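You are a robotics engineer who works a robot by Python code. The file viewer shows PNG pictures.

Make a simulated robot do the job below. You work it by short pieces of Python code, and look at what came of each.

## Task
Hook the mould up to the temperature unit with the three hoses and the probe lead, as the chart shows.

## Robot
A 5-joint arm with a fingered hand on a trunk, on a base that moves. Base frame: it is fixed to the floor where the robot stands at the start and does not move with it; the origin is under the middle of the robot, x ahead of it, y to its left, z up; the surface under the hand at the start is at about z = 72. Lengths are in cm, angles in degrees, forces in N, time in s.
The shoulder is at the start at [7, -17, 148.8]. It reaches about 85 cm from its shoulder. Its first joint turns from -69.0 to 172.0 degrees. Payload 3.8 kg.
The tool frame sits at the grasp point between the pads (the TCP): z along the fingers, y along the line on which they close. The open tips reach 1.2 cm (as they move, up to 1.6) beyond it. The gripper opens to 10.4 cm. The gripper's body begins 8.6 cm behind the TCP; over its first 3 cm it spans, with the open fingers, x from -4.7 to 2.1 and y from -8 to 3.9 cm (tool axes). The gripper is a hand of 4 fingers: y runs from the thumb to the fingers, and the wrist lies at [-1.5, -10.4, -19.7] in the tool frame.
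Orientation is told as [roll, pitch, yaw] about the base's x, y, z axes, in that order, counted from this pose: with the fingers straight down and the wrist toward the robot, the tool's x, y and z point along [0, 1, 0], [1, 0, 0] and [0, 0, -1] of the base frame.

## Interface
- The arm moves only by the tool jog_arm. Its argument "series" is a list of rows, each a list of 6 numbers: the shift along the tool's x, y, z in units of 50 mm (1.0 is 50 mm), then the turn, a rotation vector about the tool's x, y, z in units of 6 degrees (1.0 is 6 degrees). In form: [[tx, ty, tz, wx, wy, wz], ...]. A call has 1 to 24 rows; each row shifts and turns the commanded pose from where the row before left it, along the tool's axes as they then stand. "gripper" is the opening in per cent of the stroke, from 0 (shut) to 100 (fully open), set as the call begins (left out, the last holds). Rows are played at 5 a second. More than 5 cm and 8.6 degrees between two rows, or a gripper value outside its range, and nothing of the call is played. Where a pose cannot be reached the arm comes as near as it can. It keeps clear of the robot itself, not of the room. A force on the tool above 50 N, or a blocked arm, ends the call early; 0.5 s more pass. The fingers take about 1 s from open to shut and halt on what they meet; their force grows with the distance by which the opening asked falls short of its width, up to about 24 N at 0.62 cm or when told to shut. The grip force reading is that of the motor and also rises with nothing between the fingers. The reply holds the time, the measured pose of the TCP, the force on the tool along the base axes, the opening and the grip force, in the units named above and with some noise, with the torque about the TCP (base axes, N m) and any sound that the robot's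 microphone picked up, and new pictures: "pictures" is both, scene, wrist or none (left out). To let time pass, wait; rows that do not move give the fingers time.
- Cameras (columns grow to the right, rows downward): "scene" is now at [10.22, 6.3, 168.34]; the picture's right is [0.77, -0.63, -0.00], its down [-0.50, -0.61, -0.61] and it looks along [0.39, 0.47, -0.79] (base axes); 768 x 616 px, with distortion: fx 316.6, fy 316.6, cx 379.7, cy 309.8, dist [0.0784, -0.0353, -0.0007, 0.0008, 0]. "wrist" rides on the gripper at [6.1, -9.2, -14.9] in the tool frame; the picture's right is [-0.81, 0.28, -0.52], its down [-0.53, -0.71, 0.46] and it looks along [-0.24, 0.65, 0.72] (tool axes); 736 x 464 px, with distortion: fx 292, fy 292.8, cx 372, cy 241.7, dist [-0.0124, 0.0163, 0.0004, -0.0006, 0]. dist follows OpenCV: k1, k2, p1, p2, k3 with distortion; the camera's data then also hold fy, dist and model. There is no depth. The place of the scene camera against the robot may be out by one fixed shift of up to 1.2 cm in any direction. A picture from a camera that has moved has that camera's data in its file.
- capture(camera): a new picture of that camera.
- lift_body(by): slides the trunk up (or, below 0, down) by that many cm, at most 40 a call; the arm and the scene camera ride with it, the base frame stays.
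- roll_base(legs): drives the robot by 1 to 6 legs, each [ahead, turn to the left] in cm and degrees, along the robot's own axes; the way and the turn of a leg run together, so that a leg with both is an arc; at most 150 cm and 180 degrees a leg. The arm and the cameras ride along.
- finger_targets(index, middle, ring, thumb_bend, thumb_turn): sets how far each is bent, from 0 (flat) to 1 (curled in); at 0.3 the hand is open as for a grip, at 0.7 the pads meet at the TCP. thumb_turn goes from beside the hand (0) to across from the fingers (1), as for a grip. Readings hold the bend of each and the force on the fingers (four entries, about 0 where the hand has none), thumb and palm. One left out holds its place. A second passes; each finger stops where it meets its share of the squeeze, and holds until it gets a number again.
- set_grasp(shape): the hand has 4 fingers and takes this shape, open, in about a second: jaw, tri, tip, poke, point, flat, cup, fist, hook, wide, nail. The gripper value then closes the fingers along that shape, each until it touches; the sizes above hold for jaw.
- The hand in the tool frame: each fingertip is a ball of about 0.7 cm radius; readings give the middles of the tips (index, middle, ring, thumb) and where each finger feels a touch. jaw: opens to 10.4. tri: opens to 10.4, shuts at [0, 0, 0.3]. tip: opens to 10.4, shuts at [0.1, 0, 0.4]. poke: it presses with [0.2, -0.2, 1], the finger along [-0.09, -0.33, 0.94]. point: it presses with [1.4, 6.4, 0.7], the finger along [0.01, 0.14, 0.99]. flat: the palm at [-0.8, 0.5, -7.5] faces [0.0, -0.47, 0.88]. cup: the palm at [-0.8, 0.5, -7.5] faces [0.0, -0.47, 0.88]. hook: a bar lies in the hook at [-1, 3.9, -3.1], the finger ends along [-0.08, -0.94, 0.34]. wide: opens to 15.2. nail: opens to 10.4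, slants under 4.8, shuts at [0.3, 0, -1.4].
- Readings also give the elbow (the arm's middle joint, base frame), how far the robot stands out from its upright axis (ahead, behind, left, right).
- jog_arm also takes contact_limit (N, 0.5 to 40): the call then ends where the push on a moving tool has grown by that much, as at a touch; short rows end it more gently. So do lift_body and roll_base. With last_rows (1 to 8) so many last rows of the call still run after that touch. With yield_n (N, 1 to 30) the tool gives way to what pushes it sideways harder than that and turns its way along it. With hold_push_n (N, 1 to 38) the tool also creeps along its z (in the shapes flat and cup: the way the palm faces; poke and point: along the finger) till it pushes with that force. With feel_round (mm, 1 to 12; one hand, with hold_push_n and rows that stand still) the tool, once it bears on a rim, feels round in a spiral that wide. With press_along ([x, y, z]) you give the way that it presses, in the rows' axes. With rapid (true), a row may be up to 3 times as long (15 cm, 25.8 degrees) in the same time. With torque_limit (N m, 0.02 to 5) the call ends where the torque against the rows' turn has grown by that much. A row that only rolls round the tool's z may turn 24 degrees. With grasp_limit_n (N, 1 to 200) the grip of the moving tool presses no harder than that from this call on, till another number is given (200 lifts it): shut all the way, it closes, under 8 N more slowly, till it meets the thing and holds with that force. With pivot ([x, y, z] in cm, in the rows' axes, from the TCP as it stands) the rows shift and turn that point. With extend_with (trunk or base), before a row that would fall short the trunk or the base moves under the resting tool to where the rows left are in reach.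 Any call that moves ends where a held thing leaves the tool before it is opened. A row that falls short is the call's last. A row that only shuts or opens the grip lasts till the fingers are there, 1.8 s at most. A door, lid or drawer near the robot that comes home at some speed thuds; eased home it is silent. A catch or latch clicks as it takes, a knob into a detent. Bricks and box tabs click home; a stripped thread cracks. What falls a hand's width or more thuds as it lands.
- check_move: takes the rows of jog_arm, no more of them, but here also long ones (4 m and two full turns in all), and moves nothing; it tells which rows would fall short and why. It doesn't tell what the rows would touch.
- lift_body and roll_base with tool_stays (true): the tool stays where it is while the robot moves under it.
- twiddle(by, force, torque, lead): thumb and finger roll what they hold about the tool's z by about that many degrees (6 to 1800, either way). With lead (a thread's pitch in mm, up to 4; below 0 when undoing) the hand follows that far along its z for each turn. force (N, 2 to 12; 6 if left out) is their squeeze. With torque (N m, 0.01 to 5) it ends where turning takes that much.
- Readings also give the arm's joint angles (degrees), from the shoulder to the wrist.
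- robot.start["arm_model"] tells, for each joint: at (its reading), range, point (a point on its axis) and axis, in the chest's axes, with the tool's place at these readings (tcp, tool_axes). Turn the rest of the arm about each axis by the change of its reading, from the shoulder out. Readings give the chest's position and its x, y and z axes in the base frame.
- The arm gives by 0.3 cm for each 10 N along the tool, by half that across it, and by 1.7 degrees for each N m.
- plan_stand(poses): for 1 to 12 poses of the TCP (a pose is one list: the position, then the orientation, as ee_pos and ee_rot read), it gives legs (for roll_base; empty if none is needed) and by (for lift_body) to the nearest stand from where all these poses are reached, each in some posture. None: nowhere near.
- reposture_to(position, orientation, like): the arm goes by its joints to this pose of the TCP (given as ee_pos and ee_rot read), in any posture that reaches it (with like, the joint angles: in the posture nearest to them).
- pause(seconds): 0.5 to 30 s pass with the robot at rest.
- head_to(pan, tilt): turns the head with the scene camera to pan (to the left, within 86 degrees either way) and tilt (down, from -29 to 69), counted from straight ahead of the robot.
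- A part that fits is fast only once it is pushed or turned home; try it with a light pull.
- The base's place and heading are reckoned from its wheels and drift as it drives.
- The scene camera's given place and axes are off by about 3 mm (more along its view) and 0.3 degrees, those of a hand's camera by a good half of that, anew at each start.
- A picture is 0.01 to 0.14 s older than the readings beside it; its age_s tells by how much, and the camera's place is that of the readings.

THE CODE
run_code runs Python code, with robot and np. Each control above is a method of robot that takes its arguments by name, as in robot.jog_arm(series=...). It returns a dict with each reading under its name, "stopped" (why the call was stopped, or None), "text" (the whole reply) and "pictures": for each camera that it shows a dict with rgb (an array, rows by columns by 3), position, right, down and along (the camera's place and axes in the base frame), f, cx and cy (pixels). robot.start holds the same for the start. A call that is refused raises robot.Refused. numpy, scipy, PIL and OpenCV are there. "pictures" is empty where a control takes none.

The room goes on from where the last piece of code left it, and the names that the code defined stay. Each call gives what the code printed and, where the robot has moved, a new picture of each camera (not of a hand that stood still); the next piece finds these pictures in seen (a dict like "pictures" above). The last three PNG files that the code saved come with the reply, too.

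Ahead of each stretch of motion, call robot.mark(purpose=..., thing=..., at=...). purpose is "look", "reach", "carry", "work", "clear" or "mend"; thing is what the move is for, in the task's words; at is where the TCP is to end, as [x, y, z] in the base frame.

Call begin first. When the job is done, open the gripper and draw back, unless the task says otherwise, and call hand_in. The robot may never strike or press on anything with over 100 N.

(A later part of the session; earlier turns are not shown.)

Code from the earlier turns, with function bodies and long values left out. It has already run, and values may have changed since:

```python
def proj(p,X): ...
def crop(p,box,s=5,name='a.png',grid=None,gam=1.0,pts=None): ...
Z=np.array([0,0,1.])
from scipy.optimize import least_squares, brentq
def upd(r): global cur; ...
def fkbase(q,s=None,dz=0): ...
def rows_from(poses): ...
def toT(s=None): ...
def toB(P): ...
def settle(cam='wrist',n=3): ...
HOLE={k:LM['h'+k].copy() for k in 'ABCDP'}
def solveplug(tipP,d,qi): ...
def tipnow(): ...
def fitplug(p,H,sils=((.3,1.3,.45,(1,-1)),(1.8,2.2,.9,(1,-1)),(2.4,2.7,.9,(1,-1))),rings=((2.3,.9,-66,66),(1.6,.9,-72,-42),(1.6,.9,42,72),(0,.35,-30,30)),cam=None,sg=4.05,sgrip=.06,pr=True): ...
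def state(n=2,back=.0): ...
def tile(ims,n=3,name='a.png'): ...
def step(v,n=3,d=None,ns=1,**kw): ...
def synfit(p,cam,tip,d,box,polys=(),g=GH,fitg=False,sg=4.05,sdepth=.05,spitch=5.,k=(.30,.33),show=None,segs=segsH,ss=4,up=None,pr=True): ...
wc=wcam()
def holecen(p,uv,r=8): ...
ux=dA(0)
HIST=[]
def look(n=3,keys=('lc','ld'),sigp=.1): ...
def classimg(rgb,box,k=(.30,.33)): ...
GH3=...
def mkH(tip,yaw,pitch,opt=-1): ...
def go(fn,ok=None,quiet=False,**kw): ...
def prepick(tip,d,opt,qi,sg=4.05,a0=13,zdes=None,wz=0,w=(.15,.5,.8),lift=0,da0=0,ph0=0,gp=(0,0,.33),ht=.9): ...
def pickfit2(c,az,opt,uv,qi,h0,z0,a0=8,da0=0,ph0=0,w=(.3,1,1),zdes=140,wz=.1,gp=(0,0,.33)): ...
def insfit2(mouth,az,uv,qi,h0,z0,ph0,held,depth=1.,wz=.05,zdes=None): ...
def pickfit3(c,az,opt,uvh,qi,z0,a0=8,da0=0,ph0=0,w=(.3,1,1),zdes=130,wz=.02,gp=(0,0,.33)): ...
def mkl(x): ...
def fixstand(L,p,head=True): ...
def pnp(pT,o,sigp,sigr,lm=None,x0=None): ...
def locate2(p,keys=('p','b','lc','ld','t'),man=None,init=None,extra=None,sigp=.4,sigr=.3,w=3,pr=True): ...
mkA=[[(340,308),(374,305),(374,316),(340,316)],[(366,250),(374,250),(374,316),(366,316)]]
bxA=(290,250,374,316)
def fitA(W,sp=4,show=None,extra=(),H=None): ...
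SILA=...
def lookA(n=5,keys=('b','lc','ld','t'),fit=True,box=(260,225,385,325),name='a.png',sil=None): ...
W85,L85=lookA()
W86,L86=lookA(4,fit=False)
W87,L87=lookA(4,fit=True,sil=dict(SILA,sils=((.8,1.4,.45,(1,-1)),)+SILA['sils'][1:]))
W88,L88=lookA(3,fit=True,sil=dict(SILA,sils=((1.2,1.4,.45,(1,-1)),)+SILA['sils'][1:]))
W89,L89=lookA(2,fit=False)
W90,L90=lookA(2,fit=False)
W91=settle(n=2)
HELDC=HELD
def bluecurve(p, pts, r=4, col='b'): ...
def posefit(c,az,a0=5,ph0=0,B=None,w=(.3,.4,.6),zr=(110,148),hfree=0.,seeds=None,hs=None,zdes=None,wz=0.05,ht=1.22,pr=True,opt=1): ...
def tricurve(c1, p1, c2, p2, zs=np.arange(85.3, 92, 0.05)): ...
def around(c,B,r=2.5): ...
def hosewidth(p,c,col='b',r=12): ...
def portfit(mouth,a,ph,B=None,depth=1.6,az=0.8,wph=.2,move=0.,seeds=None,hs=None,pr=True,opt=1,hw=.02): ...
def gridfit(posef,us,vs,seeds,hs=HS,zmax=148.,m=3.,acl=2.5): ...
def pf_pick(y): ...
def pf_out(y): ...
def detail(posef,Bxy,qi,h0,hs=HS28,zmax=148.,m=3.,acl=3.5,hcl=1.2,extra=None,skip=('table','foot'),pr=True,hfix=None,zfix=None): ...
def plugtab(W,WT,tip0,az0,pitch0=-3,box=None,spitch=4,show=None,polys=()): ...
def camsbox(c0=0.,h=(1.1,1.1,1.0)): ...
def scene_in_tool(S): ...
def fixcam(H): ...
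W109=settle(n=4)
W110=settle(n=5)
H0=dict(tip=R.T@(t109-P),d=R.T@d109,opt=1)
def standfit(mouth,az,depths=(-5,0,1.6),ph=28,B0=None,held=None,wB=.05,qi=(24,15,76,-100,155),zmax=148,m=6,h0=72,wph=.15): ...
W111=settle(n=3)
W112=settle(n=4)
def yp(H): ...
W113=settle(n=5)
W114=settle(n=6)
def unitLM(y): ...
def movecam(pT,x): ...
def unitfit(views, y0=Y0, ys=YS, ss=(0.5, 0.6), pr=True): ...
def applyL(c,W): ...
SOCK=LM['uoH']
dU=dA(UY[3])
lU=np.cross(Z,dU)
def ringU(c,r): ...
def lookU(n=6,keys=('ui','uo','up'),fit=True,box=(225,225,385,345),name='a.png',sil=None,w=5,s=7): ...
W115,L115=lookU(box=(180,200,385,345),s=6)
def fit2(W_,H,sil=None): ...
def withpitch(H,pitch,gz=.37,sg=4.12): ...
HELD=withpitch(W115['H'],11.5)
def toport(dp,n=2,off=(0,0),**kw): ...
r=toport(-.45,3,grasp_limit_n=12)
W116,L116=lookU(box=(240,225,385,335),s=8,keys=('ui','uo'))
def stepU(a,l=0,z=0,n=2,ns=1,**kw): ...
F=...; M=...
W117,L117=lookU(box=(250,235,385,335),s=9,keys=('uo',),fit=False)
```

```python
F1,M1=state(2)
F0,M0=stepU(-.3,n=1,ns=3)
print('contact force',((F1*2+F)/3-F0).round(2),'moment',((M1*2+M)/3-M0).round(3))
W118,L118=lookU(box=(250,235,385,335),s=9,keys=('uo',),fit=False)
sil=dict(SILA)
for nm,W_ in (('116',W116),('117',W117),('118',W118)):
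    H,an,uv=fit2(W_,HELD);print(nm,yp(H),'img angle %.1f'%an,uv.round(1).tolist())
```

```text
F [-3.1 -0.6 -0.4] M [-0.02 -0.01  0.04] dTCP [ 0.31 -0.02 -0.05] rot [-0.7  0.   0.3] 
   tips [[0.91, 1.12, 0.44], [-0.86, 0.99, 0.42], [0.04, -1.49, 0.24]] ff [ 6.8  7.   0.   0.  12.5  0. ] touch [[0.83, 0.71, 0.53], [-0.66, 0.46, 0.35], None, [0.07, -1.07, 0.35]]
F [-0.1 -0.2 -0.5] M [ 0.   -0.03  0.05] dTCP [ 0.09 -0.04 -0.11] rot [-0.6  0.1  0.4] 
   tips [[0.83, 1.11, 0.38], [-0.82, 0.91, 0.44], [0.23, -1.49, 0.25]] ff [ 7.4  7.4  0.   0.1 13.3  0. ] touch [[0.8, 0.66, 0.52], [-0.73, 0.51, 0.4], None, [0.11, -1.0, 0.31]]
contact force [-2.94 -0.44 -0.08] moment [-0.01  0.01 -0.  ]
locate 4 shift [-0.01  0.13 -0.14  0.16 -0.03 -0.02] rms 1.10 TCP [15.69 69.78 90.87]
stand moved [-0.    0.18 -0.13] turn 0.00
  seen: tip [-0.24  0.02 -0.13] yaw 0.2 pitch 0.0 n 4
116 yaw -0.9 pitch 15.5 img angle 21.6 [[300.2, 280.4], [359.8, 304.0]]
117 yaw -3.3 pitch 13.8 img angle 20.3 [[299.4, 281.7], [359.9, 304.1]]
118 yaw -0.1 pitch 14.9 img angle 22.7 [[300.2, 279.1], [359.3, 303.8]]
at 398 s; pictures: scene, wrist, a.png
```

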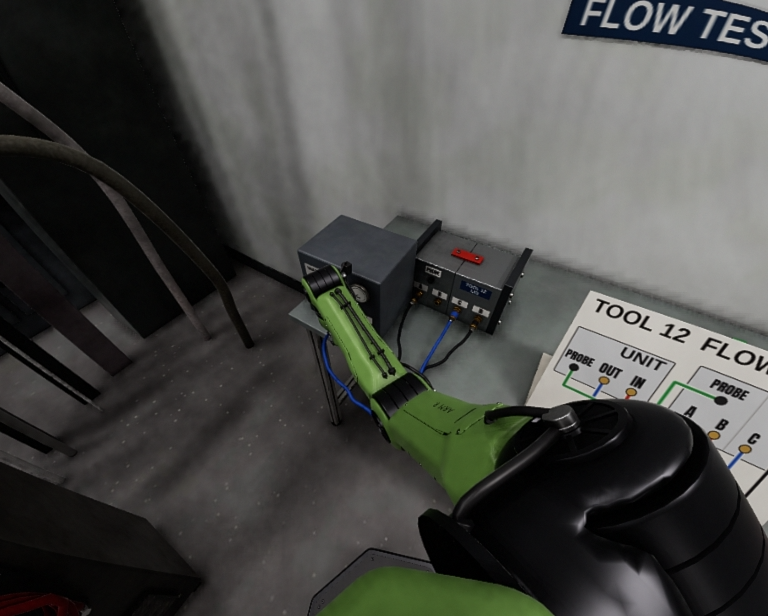

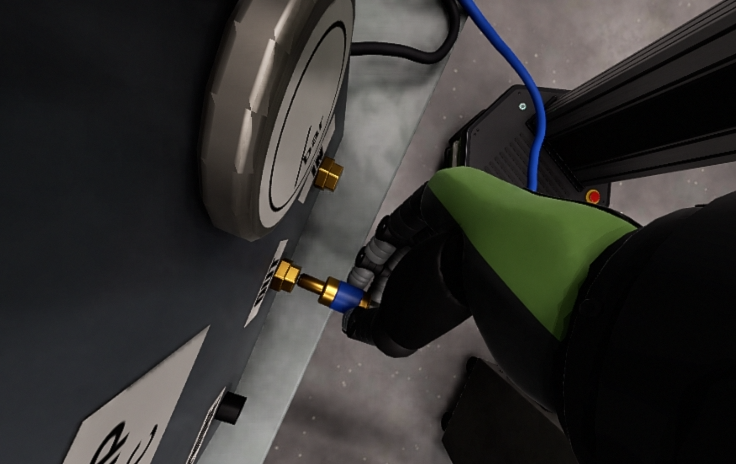

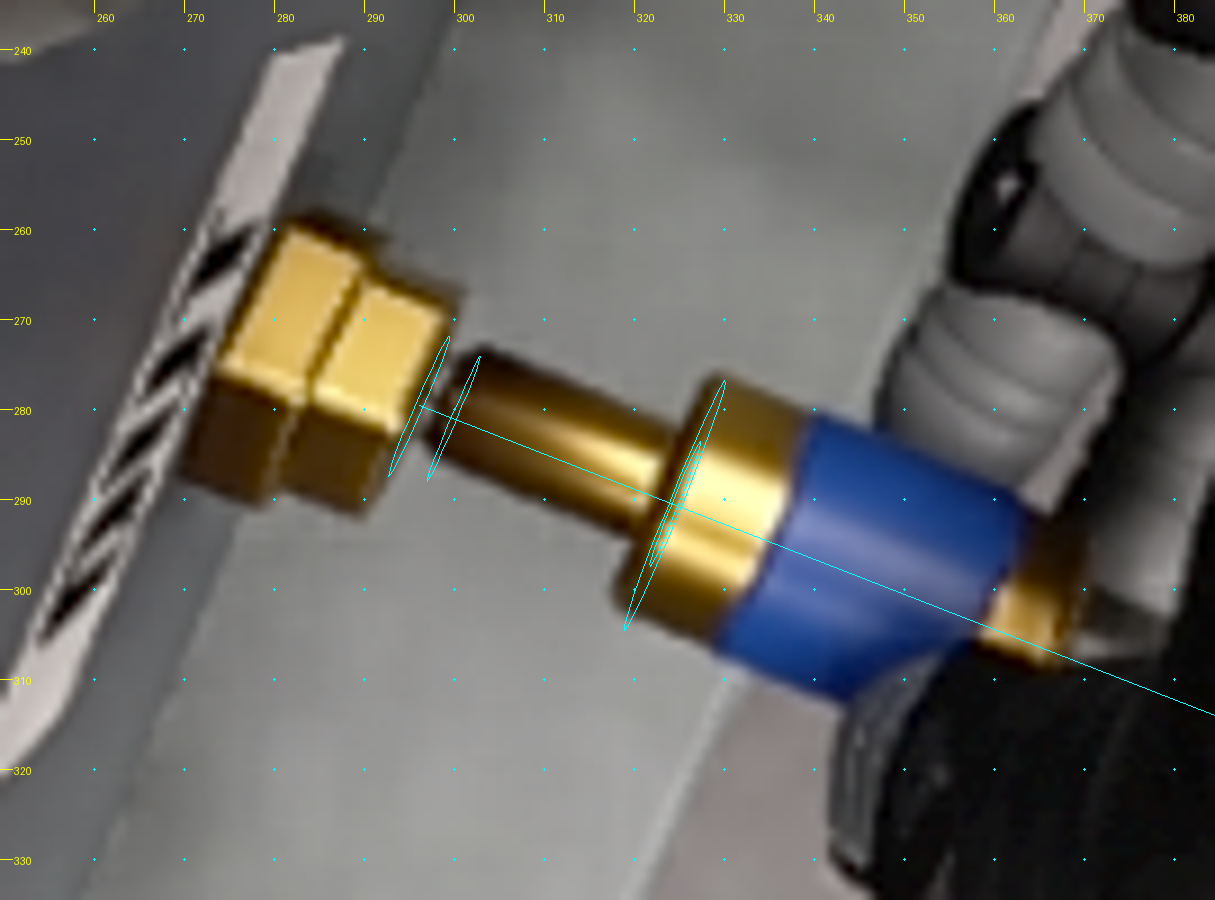

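```python
H,an,uv=fit2(W118,HELD);HELD=withpitch(H,13.6);t,d=tipnow();e=t-SOCK;print(yp(HELD),np.array([e@dU,e@lU,e[2]]).round(2))
r=toport(-.25,1,off=(0.02,0.02))
W119,L119=lookU(box=(250,235,385,335),s=9,keys=('uo',),fit=False,name='b.png');t,d=tipnow();e=t-SOCK
Pref,Rref=toT()
F,M=stepU(.45,np.clip(-e@lU,-.1,.1),0,n=2,d=dU)
W120,L120=lookU(box=(250,235,385,335),s=9,keys=('uo',),fit=False)
```

```text
yaw -0.7 pitch 13.6 [-0.2  -0.04 -0.37]
locate 4 shift [-0.09 -0.17 -0.07  0.07  0.   -0.04] rms 0.56 TCP [15.61 69.79 91.03]
stand moved [-0.09 -0.15 -0.06] turn 0.00
  seen: tip [-0.27  0.03  0.06] yaw -0.1 pitch -0.2 n 4
F [-0.6 -0.2 -0.4] M [ 0.02 -0.02 -0.02] dTCP [ 0.25 -0.06 -0.02] rot [-0.2 -0.3 -0.2] 
   tips [[0.83, 1.11, 0.38], [-0.82, 0.91, 0.44], [0.23, -1.49, 0.25]] ff [ 7.2  7.4  0.   0.  12.9  0.1] touch [[0.77, 0.62, 0.53], [-0.69, 0.5, 0.41], None, [0.17, -0.91, 0.39]]
locate 4 shift [ 0.02 -0.15 -0.09  0.07 -0.02 -0.04] rms 0.58 TCP [16.08 69.74 91.11]
stand moved [ 0.03 -0.12 -0.08] turn 0.00
  seen: tip [ 0.21 -0.05  0.16] yaw -0.2 pitch 0.2 n 4
at 400 s; pictures: scene, wrist, b.png, a.png
```

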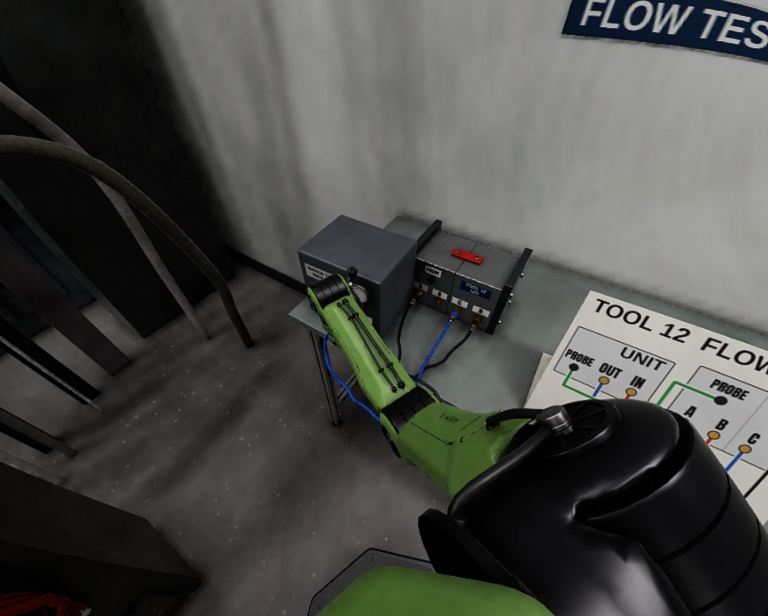

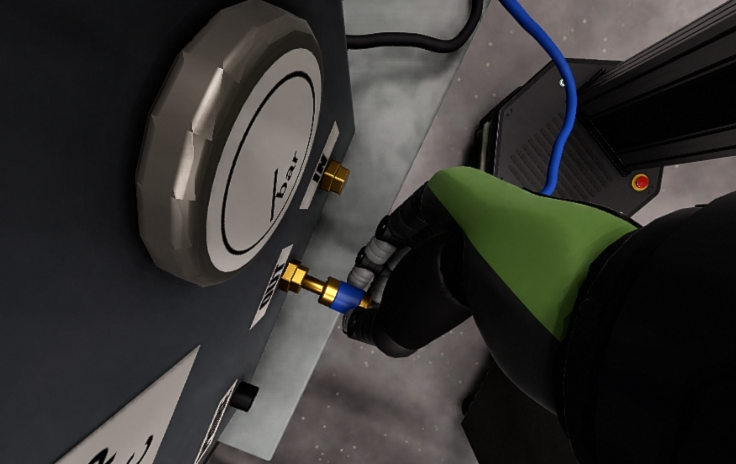

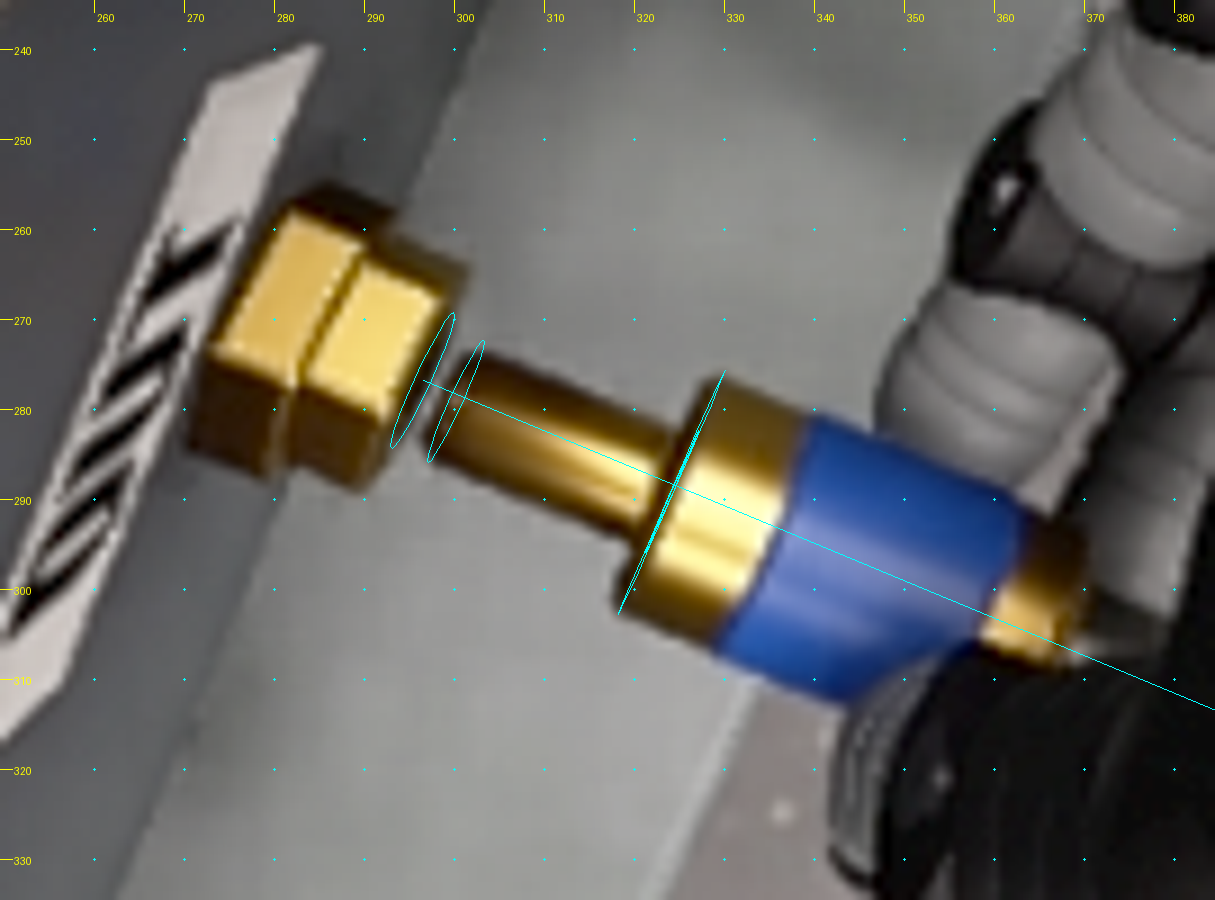

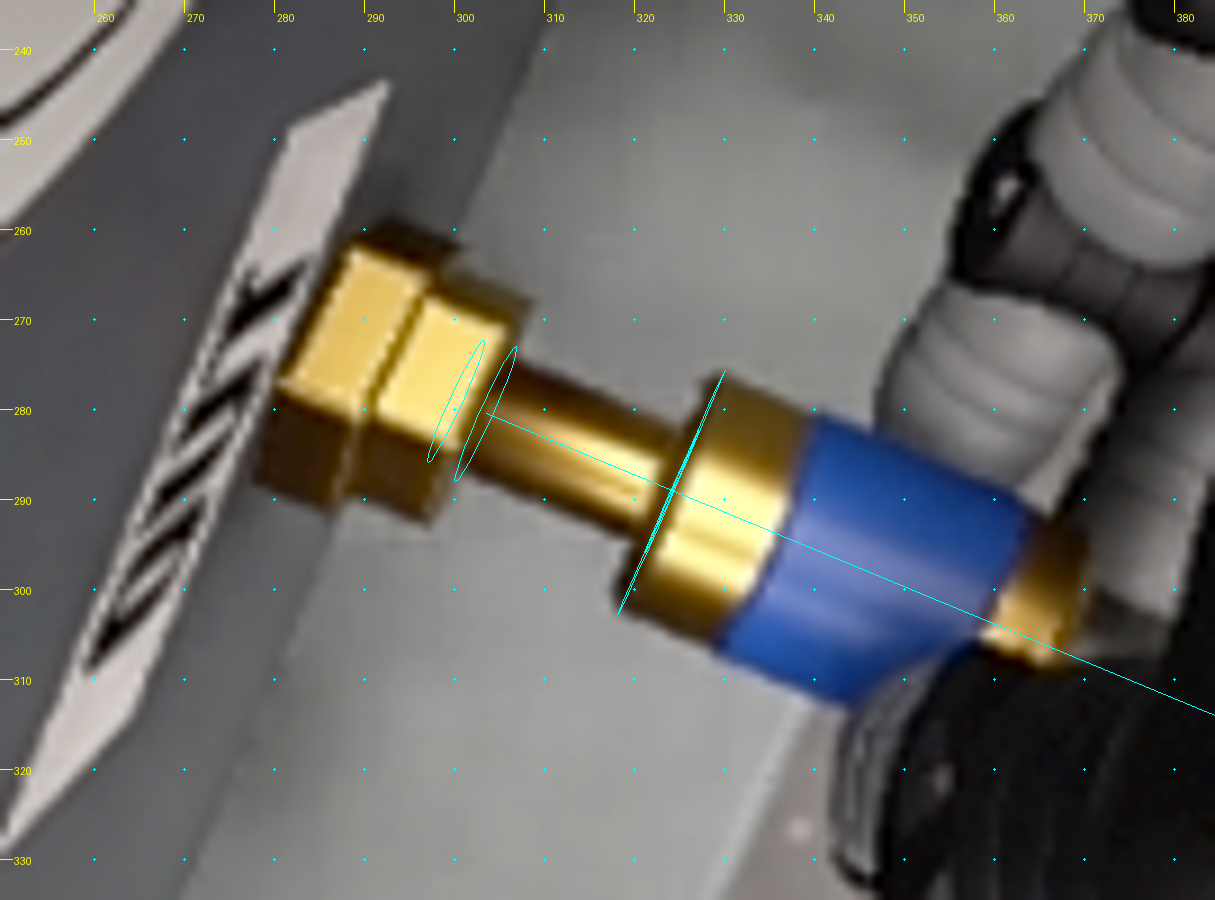

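```python
HELD=withpitch(H,14.5);Pref,Rref=toT()
F,M=stepU(.75,0,0,n=2,d=dU)
W121,L121=lookU(box=(250,235,385,335),s=9,keys=('uo',),fit=False)
```

```text
F [-8.2 -1.7 -1.7] M [ 0.   -0.05 -0.05] dTCP [ 0.09 -0.18 -0.1 ] rot [ 0.4 -0.6 -0. ] 
   tips [[0.9, 1.14, 0.4], [-0.73, 0.99, 0.43], [-0.07, -1.52, 0.3]] ff [ 7.1  9.2  0.   0.  12.4  0. ] touch [[0.98, 0.65, 0.69], [-0.72, 0.56, 0.42], None, [-0.07, -0.96, 0.4]]
locate 4 shift [ 0.03  0.15 -0.04  0.2  -0.03 -0.02] rms 0.67 TCP [16.39 69.66 91.  ]
stand moved [ 0.04  0.21 -0.02] turn 0.00
  seen: tip [ 0.52 -0.11  0.03] yaw 0.1 pitch -0.2 n 4
at 401 s; pictures: scene, wrist, a.png
```

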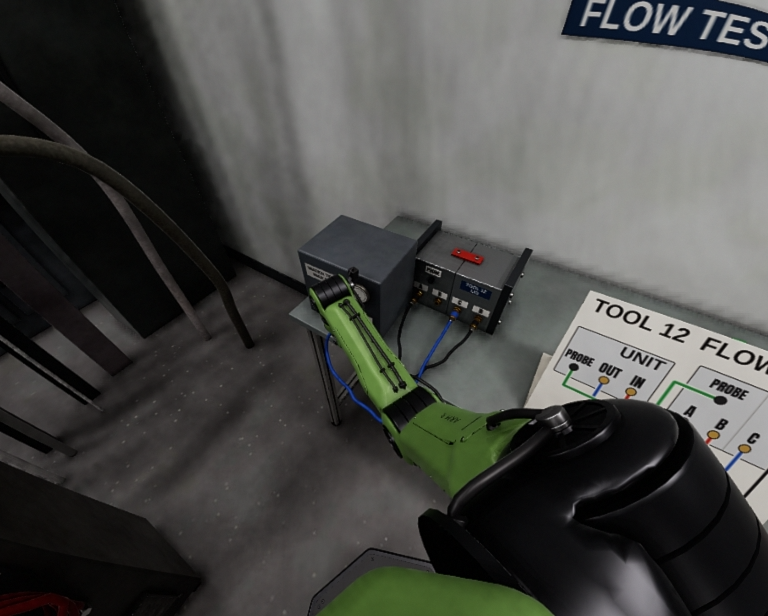

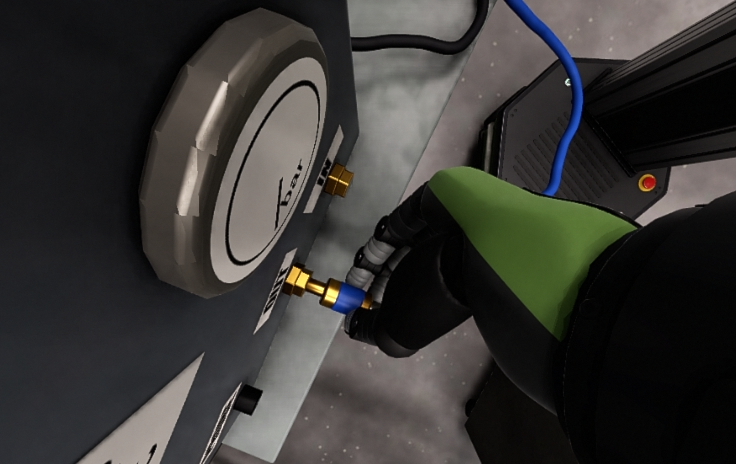

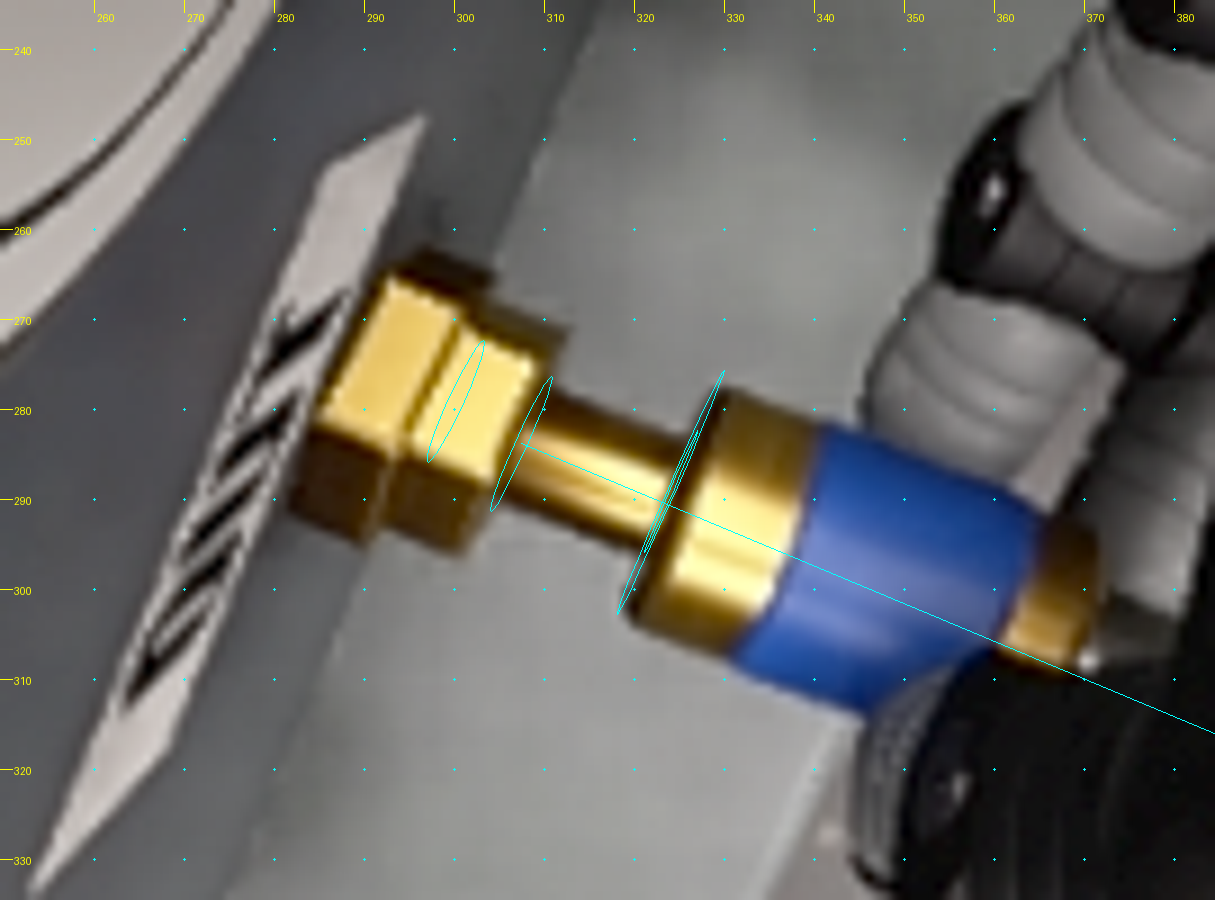

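```python
F,M=stepU(.6,.02,-.08,n=2)
W122,L122=lookU(box=(250,235,385,335),s=9,keys=('uo',),fit=False)
```

```text
F [-11.1  -2.5   0.3] M [0.03 0.07 0.03] dTCP [ 0.6   0.26 -0.17] rot [-0.5 -0.6 -0.1] 
   tips [[0.9, 1.14, 0.4], [-0.73, 0.99, 0.43], [0.01, -1.5, 0.3]] ff [ 7.8  9.1  0.1  0.  13.9  0. ] touch [[0.95, 0.71, 0.5], [-0.69, 0.5, 0.37], None, [0.01, -1.02, 0.45]]
locate 4 shift [-0.1  -0.05 -0.19  0.1  -0.01 -0.02] rms 1.17 TCP [16.81 69.76 90.9 ]
stand moved [-0.09 -0.02 -0.18] turn 0.00
  seen: tip [ 0.94 -0.   -0.09] yaw 0.3 pitch -0.3 n 4
at 403 s; pictures: scene, wrist, a.png
```

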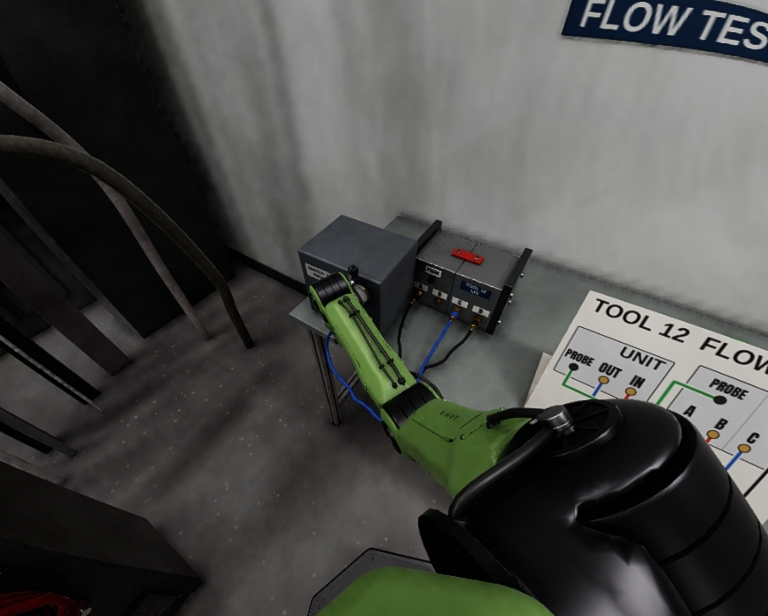

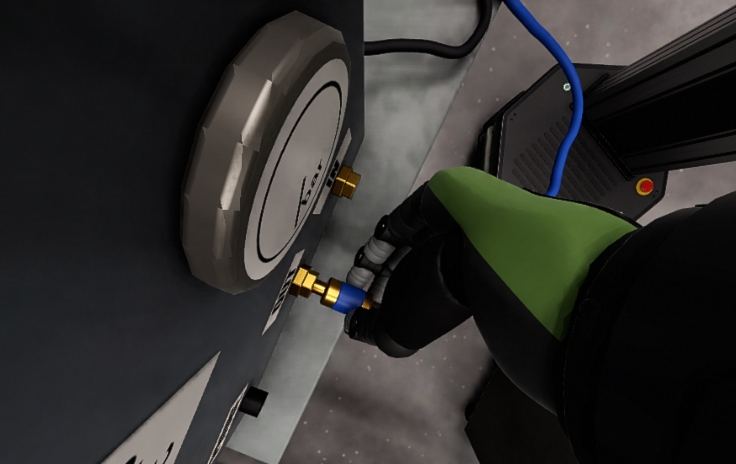

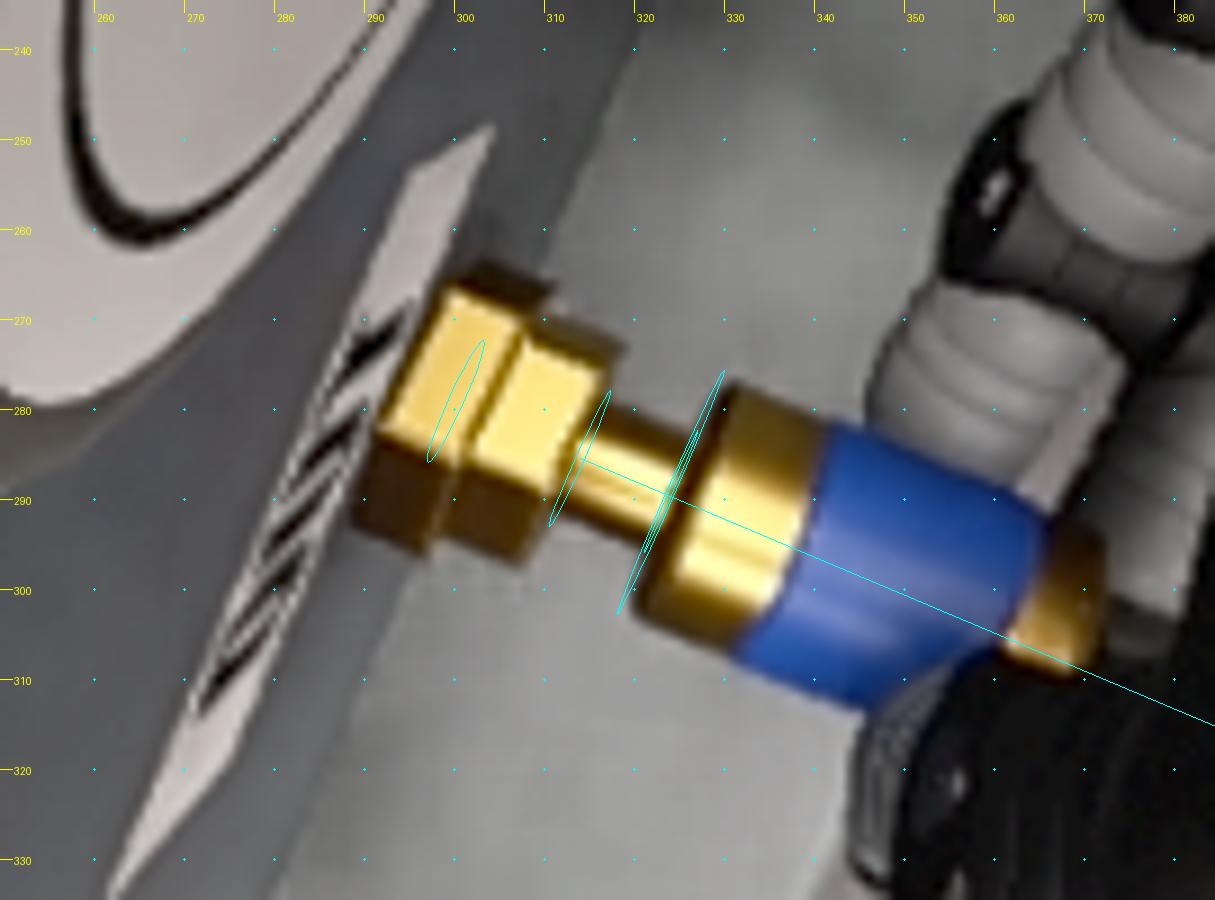

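```python
F,M=stepU(.8,-.09,.07,n=2)
W123,L123=lookU(box=(250,235,385,335),s=9,keys=('uo',),fit=False)
```

```text
F [-20.2  -3.2   0.2] M [ 0.05  0.11 -0.07] dTCP [ 0.81 -0.07 -0.05] rot [-1.6 -0.4  0.3] 
   tips [[0.9, 1.14, 0.4], [-0.85, 0.92, 0.4], [-0.11, -1.49, 0.16]] ff [ 7.6 15.7  0.1  0.  14.5  0.1] touch [[0.78, 0.68, 0.58], [-0.62, 0.61, 0.31], None, [-0.17, -1.01, 0.36]]
locate 3 shift [ 0.13 -0.08 -0.24  0.02 -0.03 -0.02] rms 0.51 TCP [17.03 69.71 90.77]
stand moved [ 0.13 -0.07 -0.24] turn 0.00
  seen: tip [ 1.16 -0.06 -0.24] yaw 0.5 pitch -0.5 n 3
at 404 s; pictures: scene, wrist, a.png
```

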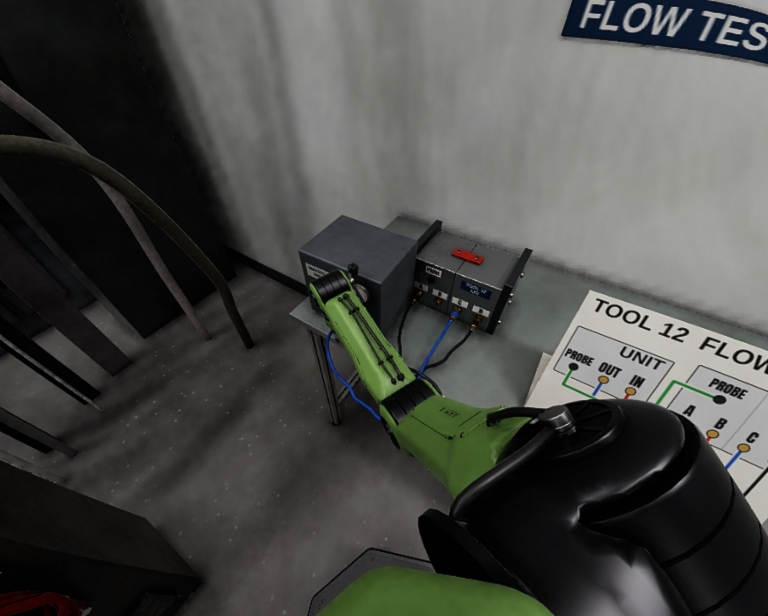

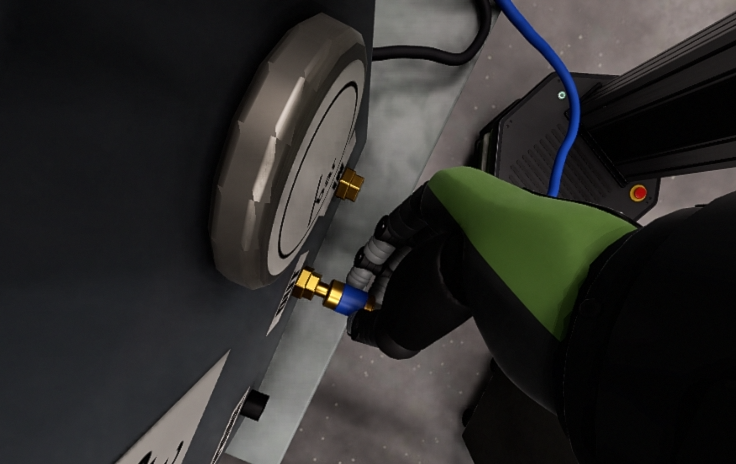

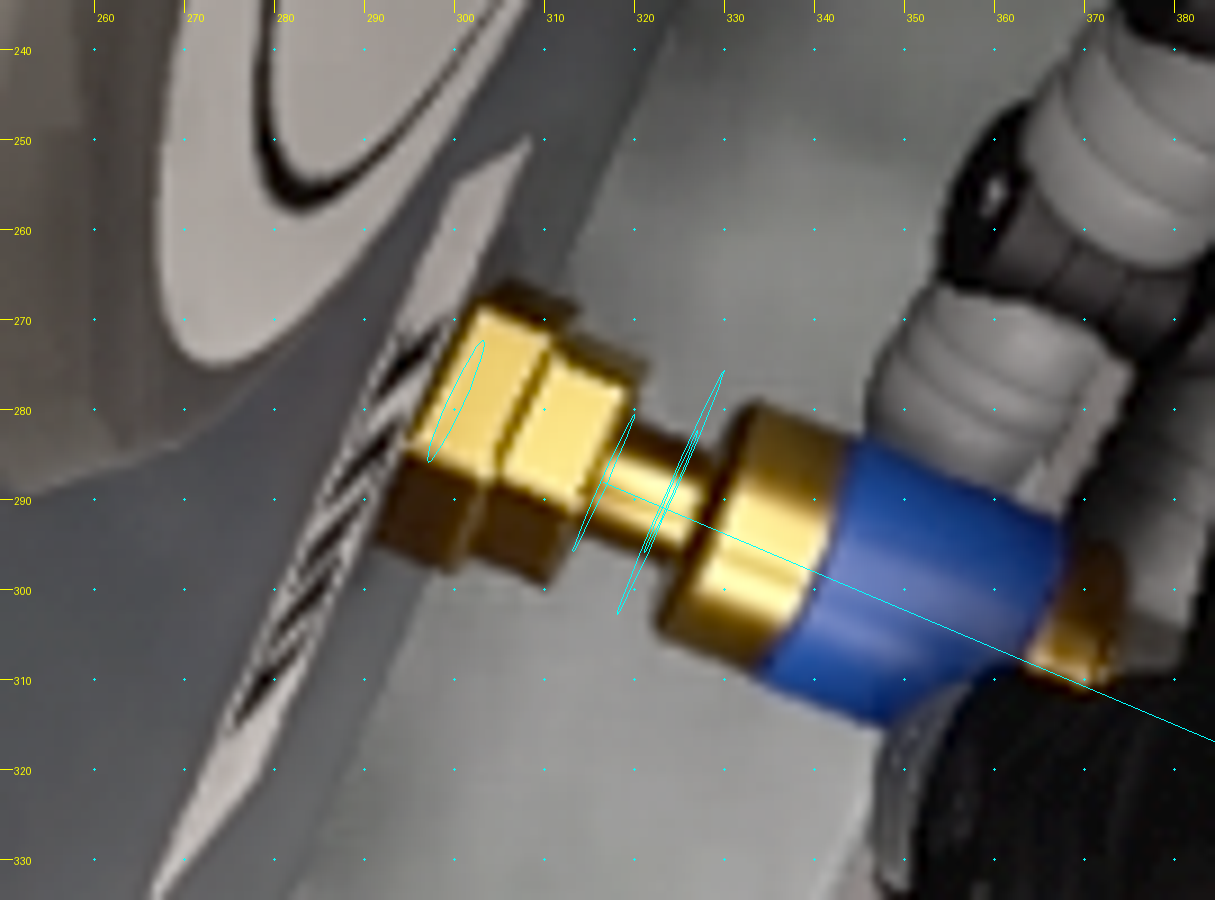

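```python
F,M=stepU(.3,.04,.16,n=2)
W124,L124=lookU(box=(250,235,385,335),s=9,keys=('uo',),fit=False)
```

```text
F [-24.5  -4.7  -0.1] M [ 0.05  0.13 -0.07] dTCP [ 0.89 -0.12 -0.03] rot [-2.1 -0.2  0.1] 
   tips [[0.9, 1.14, 0.4], [-0.88, 0.93, 0.33], [-0.31, -1.51, 0.2]] ff [ 7.6 19.1  0.   0.  14.4  0.1] touch [[0.78, 0.66, 0.48], [-0.77, 0.71, 0.46], None, [-0.29, -1.08, 0.38]]
locate 3 shift [ 0.09 -0.15 -0.04  0.03 -0.03 -0.02] rms 0.90 TCP [17.15 69.6  91.05]
stand moved [ 0.1  -0.14 -0.04] turn 0.00
  seen: tip [ 1.27 -0.18  0.02] yaw 0.3 pitch -0.7 n 3
at 405 s; pictures: scene, wrist, a.png
```

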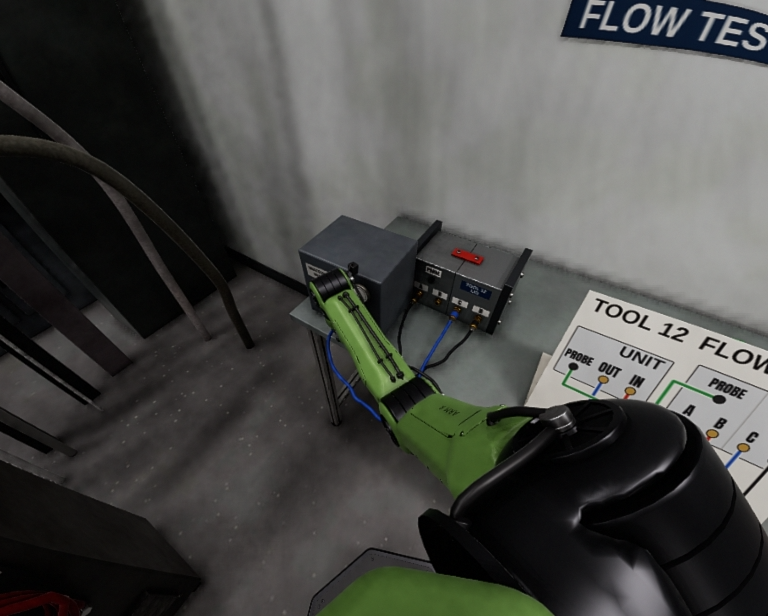

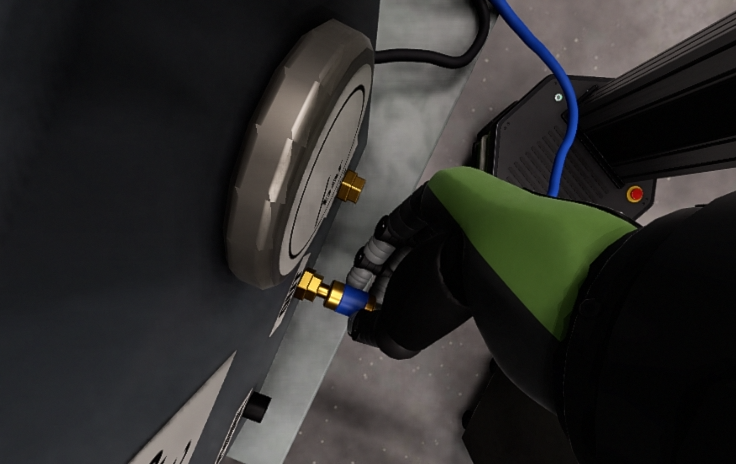

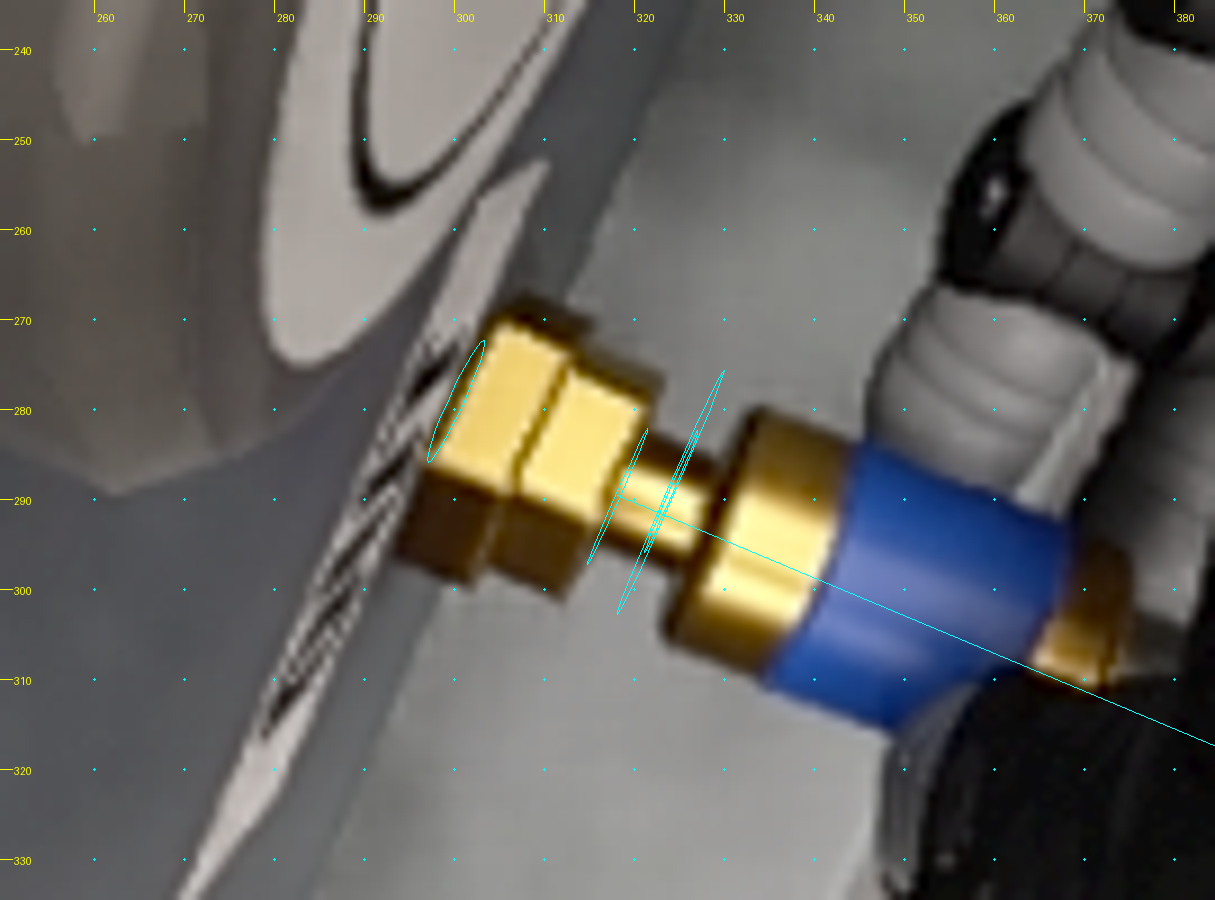

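```python
for F_,M_,P_,R_,tp in HIST: print(F_.round(1),M_.round(2),P_.round(2),tp[[0,1,3]].round(1).tolist())
tile([crop(w,(275,245,385,325),6,None,10,.65) for w in (W88,W89,W90,W91)],2,'a.png')
```

```text
[-5.2  0.6  0.3] [-0.01  0.05  0.  ] [35.67 45.65 90.15] [[0.9, 1.0, 0.4], [-0.9, 1.0, 0.3], [0.0, -1.4, 0.2]]
[-0.  -0.2 -0.3] [ 0.02 -0.02 -0.01] [35.33 45.47 90.13] [[0.8, 1.0, 0.4], [-0.9, 1.0, 0.3], [-0.2, -1.4, 0.3]]
[-0.2 -0.4 -0.2] [0.05 0.01 0.03] [35.51 45.5  89.56] [[0.9, 1.2, 0.4], [-0.9, 0.8, 0.3], [0.0, -1.6, 0.3]]
[-3.2 -0.1 -0.8] [ 0.02 -0.05 -0.01] [35.78 45.32 89.66] [[0.9, 1.2, 0.4], [-0.8, 0.9, 0.4], [0.0, -1.6, 0.3]]
[-5.3 -0.8 -0.2] [ 0.02 -0.01 -0.05] [36.33 45.42 89.77] [[0.7, 1.2, 0.4], [-0.9, 0.9, 0.4], [-0.1, -1.5, 0.4]]
[-15.7  -2.8   1.4] [ 0.01  0.08 -0.01] [36.59 45.44 89.72] [[0.7, 1.2, 0.4], [-1.0, 0.7, 0.4], [-0.3, -1.6, 0.3]]
[-20.2  -2.5   0.3] [-0.    0.1  -0.02] [36.76 45.55 89.6 ] [[0.7, 1.2, 0.4], [-1.0, 0.7, 0.4], [-0.4, -1.7, 0.3]]
[-18.4  -3.4  -0.2] [ 0.04  0.01 -0.01] [37.38 45.57 89.79] [[0.7, 1.2, 0.4], [-1.0, 0.7, 0.4], [-0.3, -1.6, 0.3]]
[ 0.8 -1.  -0.1] [-0.01  0.03 -0.  ] [37.25 45.54 89.86] [[0.9, 1.3, 0.4], [-1.0, 0.9, 0.4], [-0.2, -1.6, 0.3]]
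[ 4.3 -1.  -0.1] [-0.01  0.03  0.02] [37.02 45.65 89.74] [[0.9, 1.3, 0.4], [-1.0, 0.8, 0.4], [-0.0, -1.5, 0.3]]
[-2.9 -0.6 -1. ] [ 0.01 -0.02  0.05] [15.74 69.65 90.95] [[1.0, 1.1, 0.5], [-0.9, 1.0, 0.4], [0.0, -1.5, 0.2]]
[-3.1 -0.6 -0.4] [-0.02 -0.01  0.04] [15.77 69.66 90.96] [[0.9, 1.1, 0.4], [-0.9, 1.0, 0.4], [0.0, -1.5, 0.2]]
[-0.1 -0.2 -0.5] [ 0.   -0.03  0.05] [15.55 69.64 90.9 ] [[0.8, 1.1, 0.4], [-0.8, 0.9, 0.4], [0.2, -1.5, 0.2]]
[-0.6 -0.2 -0.4] [ 0.02 -0.02 -0.02] [15.86 69.73 91.01] [[0.8, 1.1, 0.4], [-0.8, 0.9, 0.4], [0.2, -1.5, 0.2]]
[-8.2 -1.7 -1.7] [ 0.   -0.05 -0.05] [16.17 69.56 91.01] [[0.9, 1.1, 0.4], [-0.7, 1.0, 0.4], [-0.1, -1.5, 0.3]]
[-11.1  -2.5   0.3] [0.03 0.07 0.03] [16.68 70.   90.94] [[0.9, 1.1, 0.4], [-0.7, 1.0, 0.4], [0.0, -1.5, 0.3]]
[-20.2  -3.2   0.2] [ 0.05  0.11 -0.07] [16.89 69.67 91.06] [[0.9, 1.1, 0.4], [-0.8, 0.9, 0.4], [-0.1, -1.5, 0.2]]
[-24.5  -4.7  -0.1] [ 0.05  0.13 -0.07] [16.98 69.62 91.08] [[0.9, 1.1, 0.4], [-0.9, 0.9, 0.3], [-0.3, -1.5, 0.2]]
at 405 s; pictures: a.png
```

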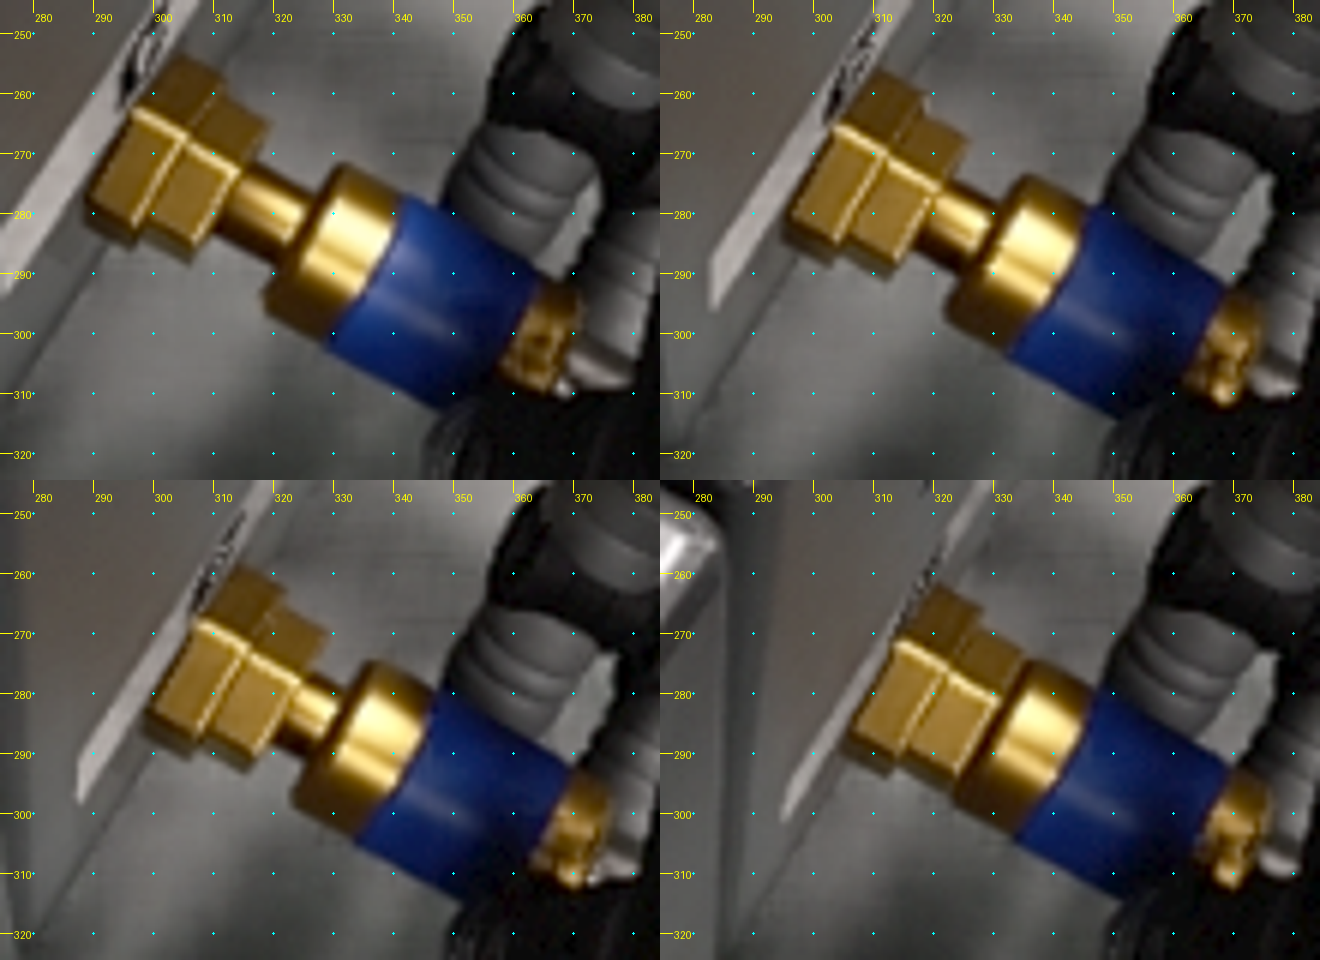

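```python
F,M=stepU(.05,.08,.2,n=1,ns=2)
W125=settle(n=3);crop(W125,(275,245,385,325),8,'a.png',10,.65)
```

```text
F [-22.4  -5.8  -1.4] M [ 0.02  0.1  -0.08] dTCP [ 1.26 -0.21  0.01] rot [-2.5 -0.   0.4] 
   tips [[0.9, 1.14, 0.4], [-0.88, 0.93, 0.33], [-0.23, -1.41, 0.2]] ff [ 8.6 18.6  0.   0.  13.2  0. ] touch [[0.79, 0.66, 0.68], [-0.68, 0.69, 0.47], None, [-0.24, -0.97, 0.4]]
at 407 s; pictures: scene, wrist, a.png
```

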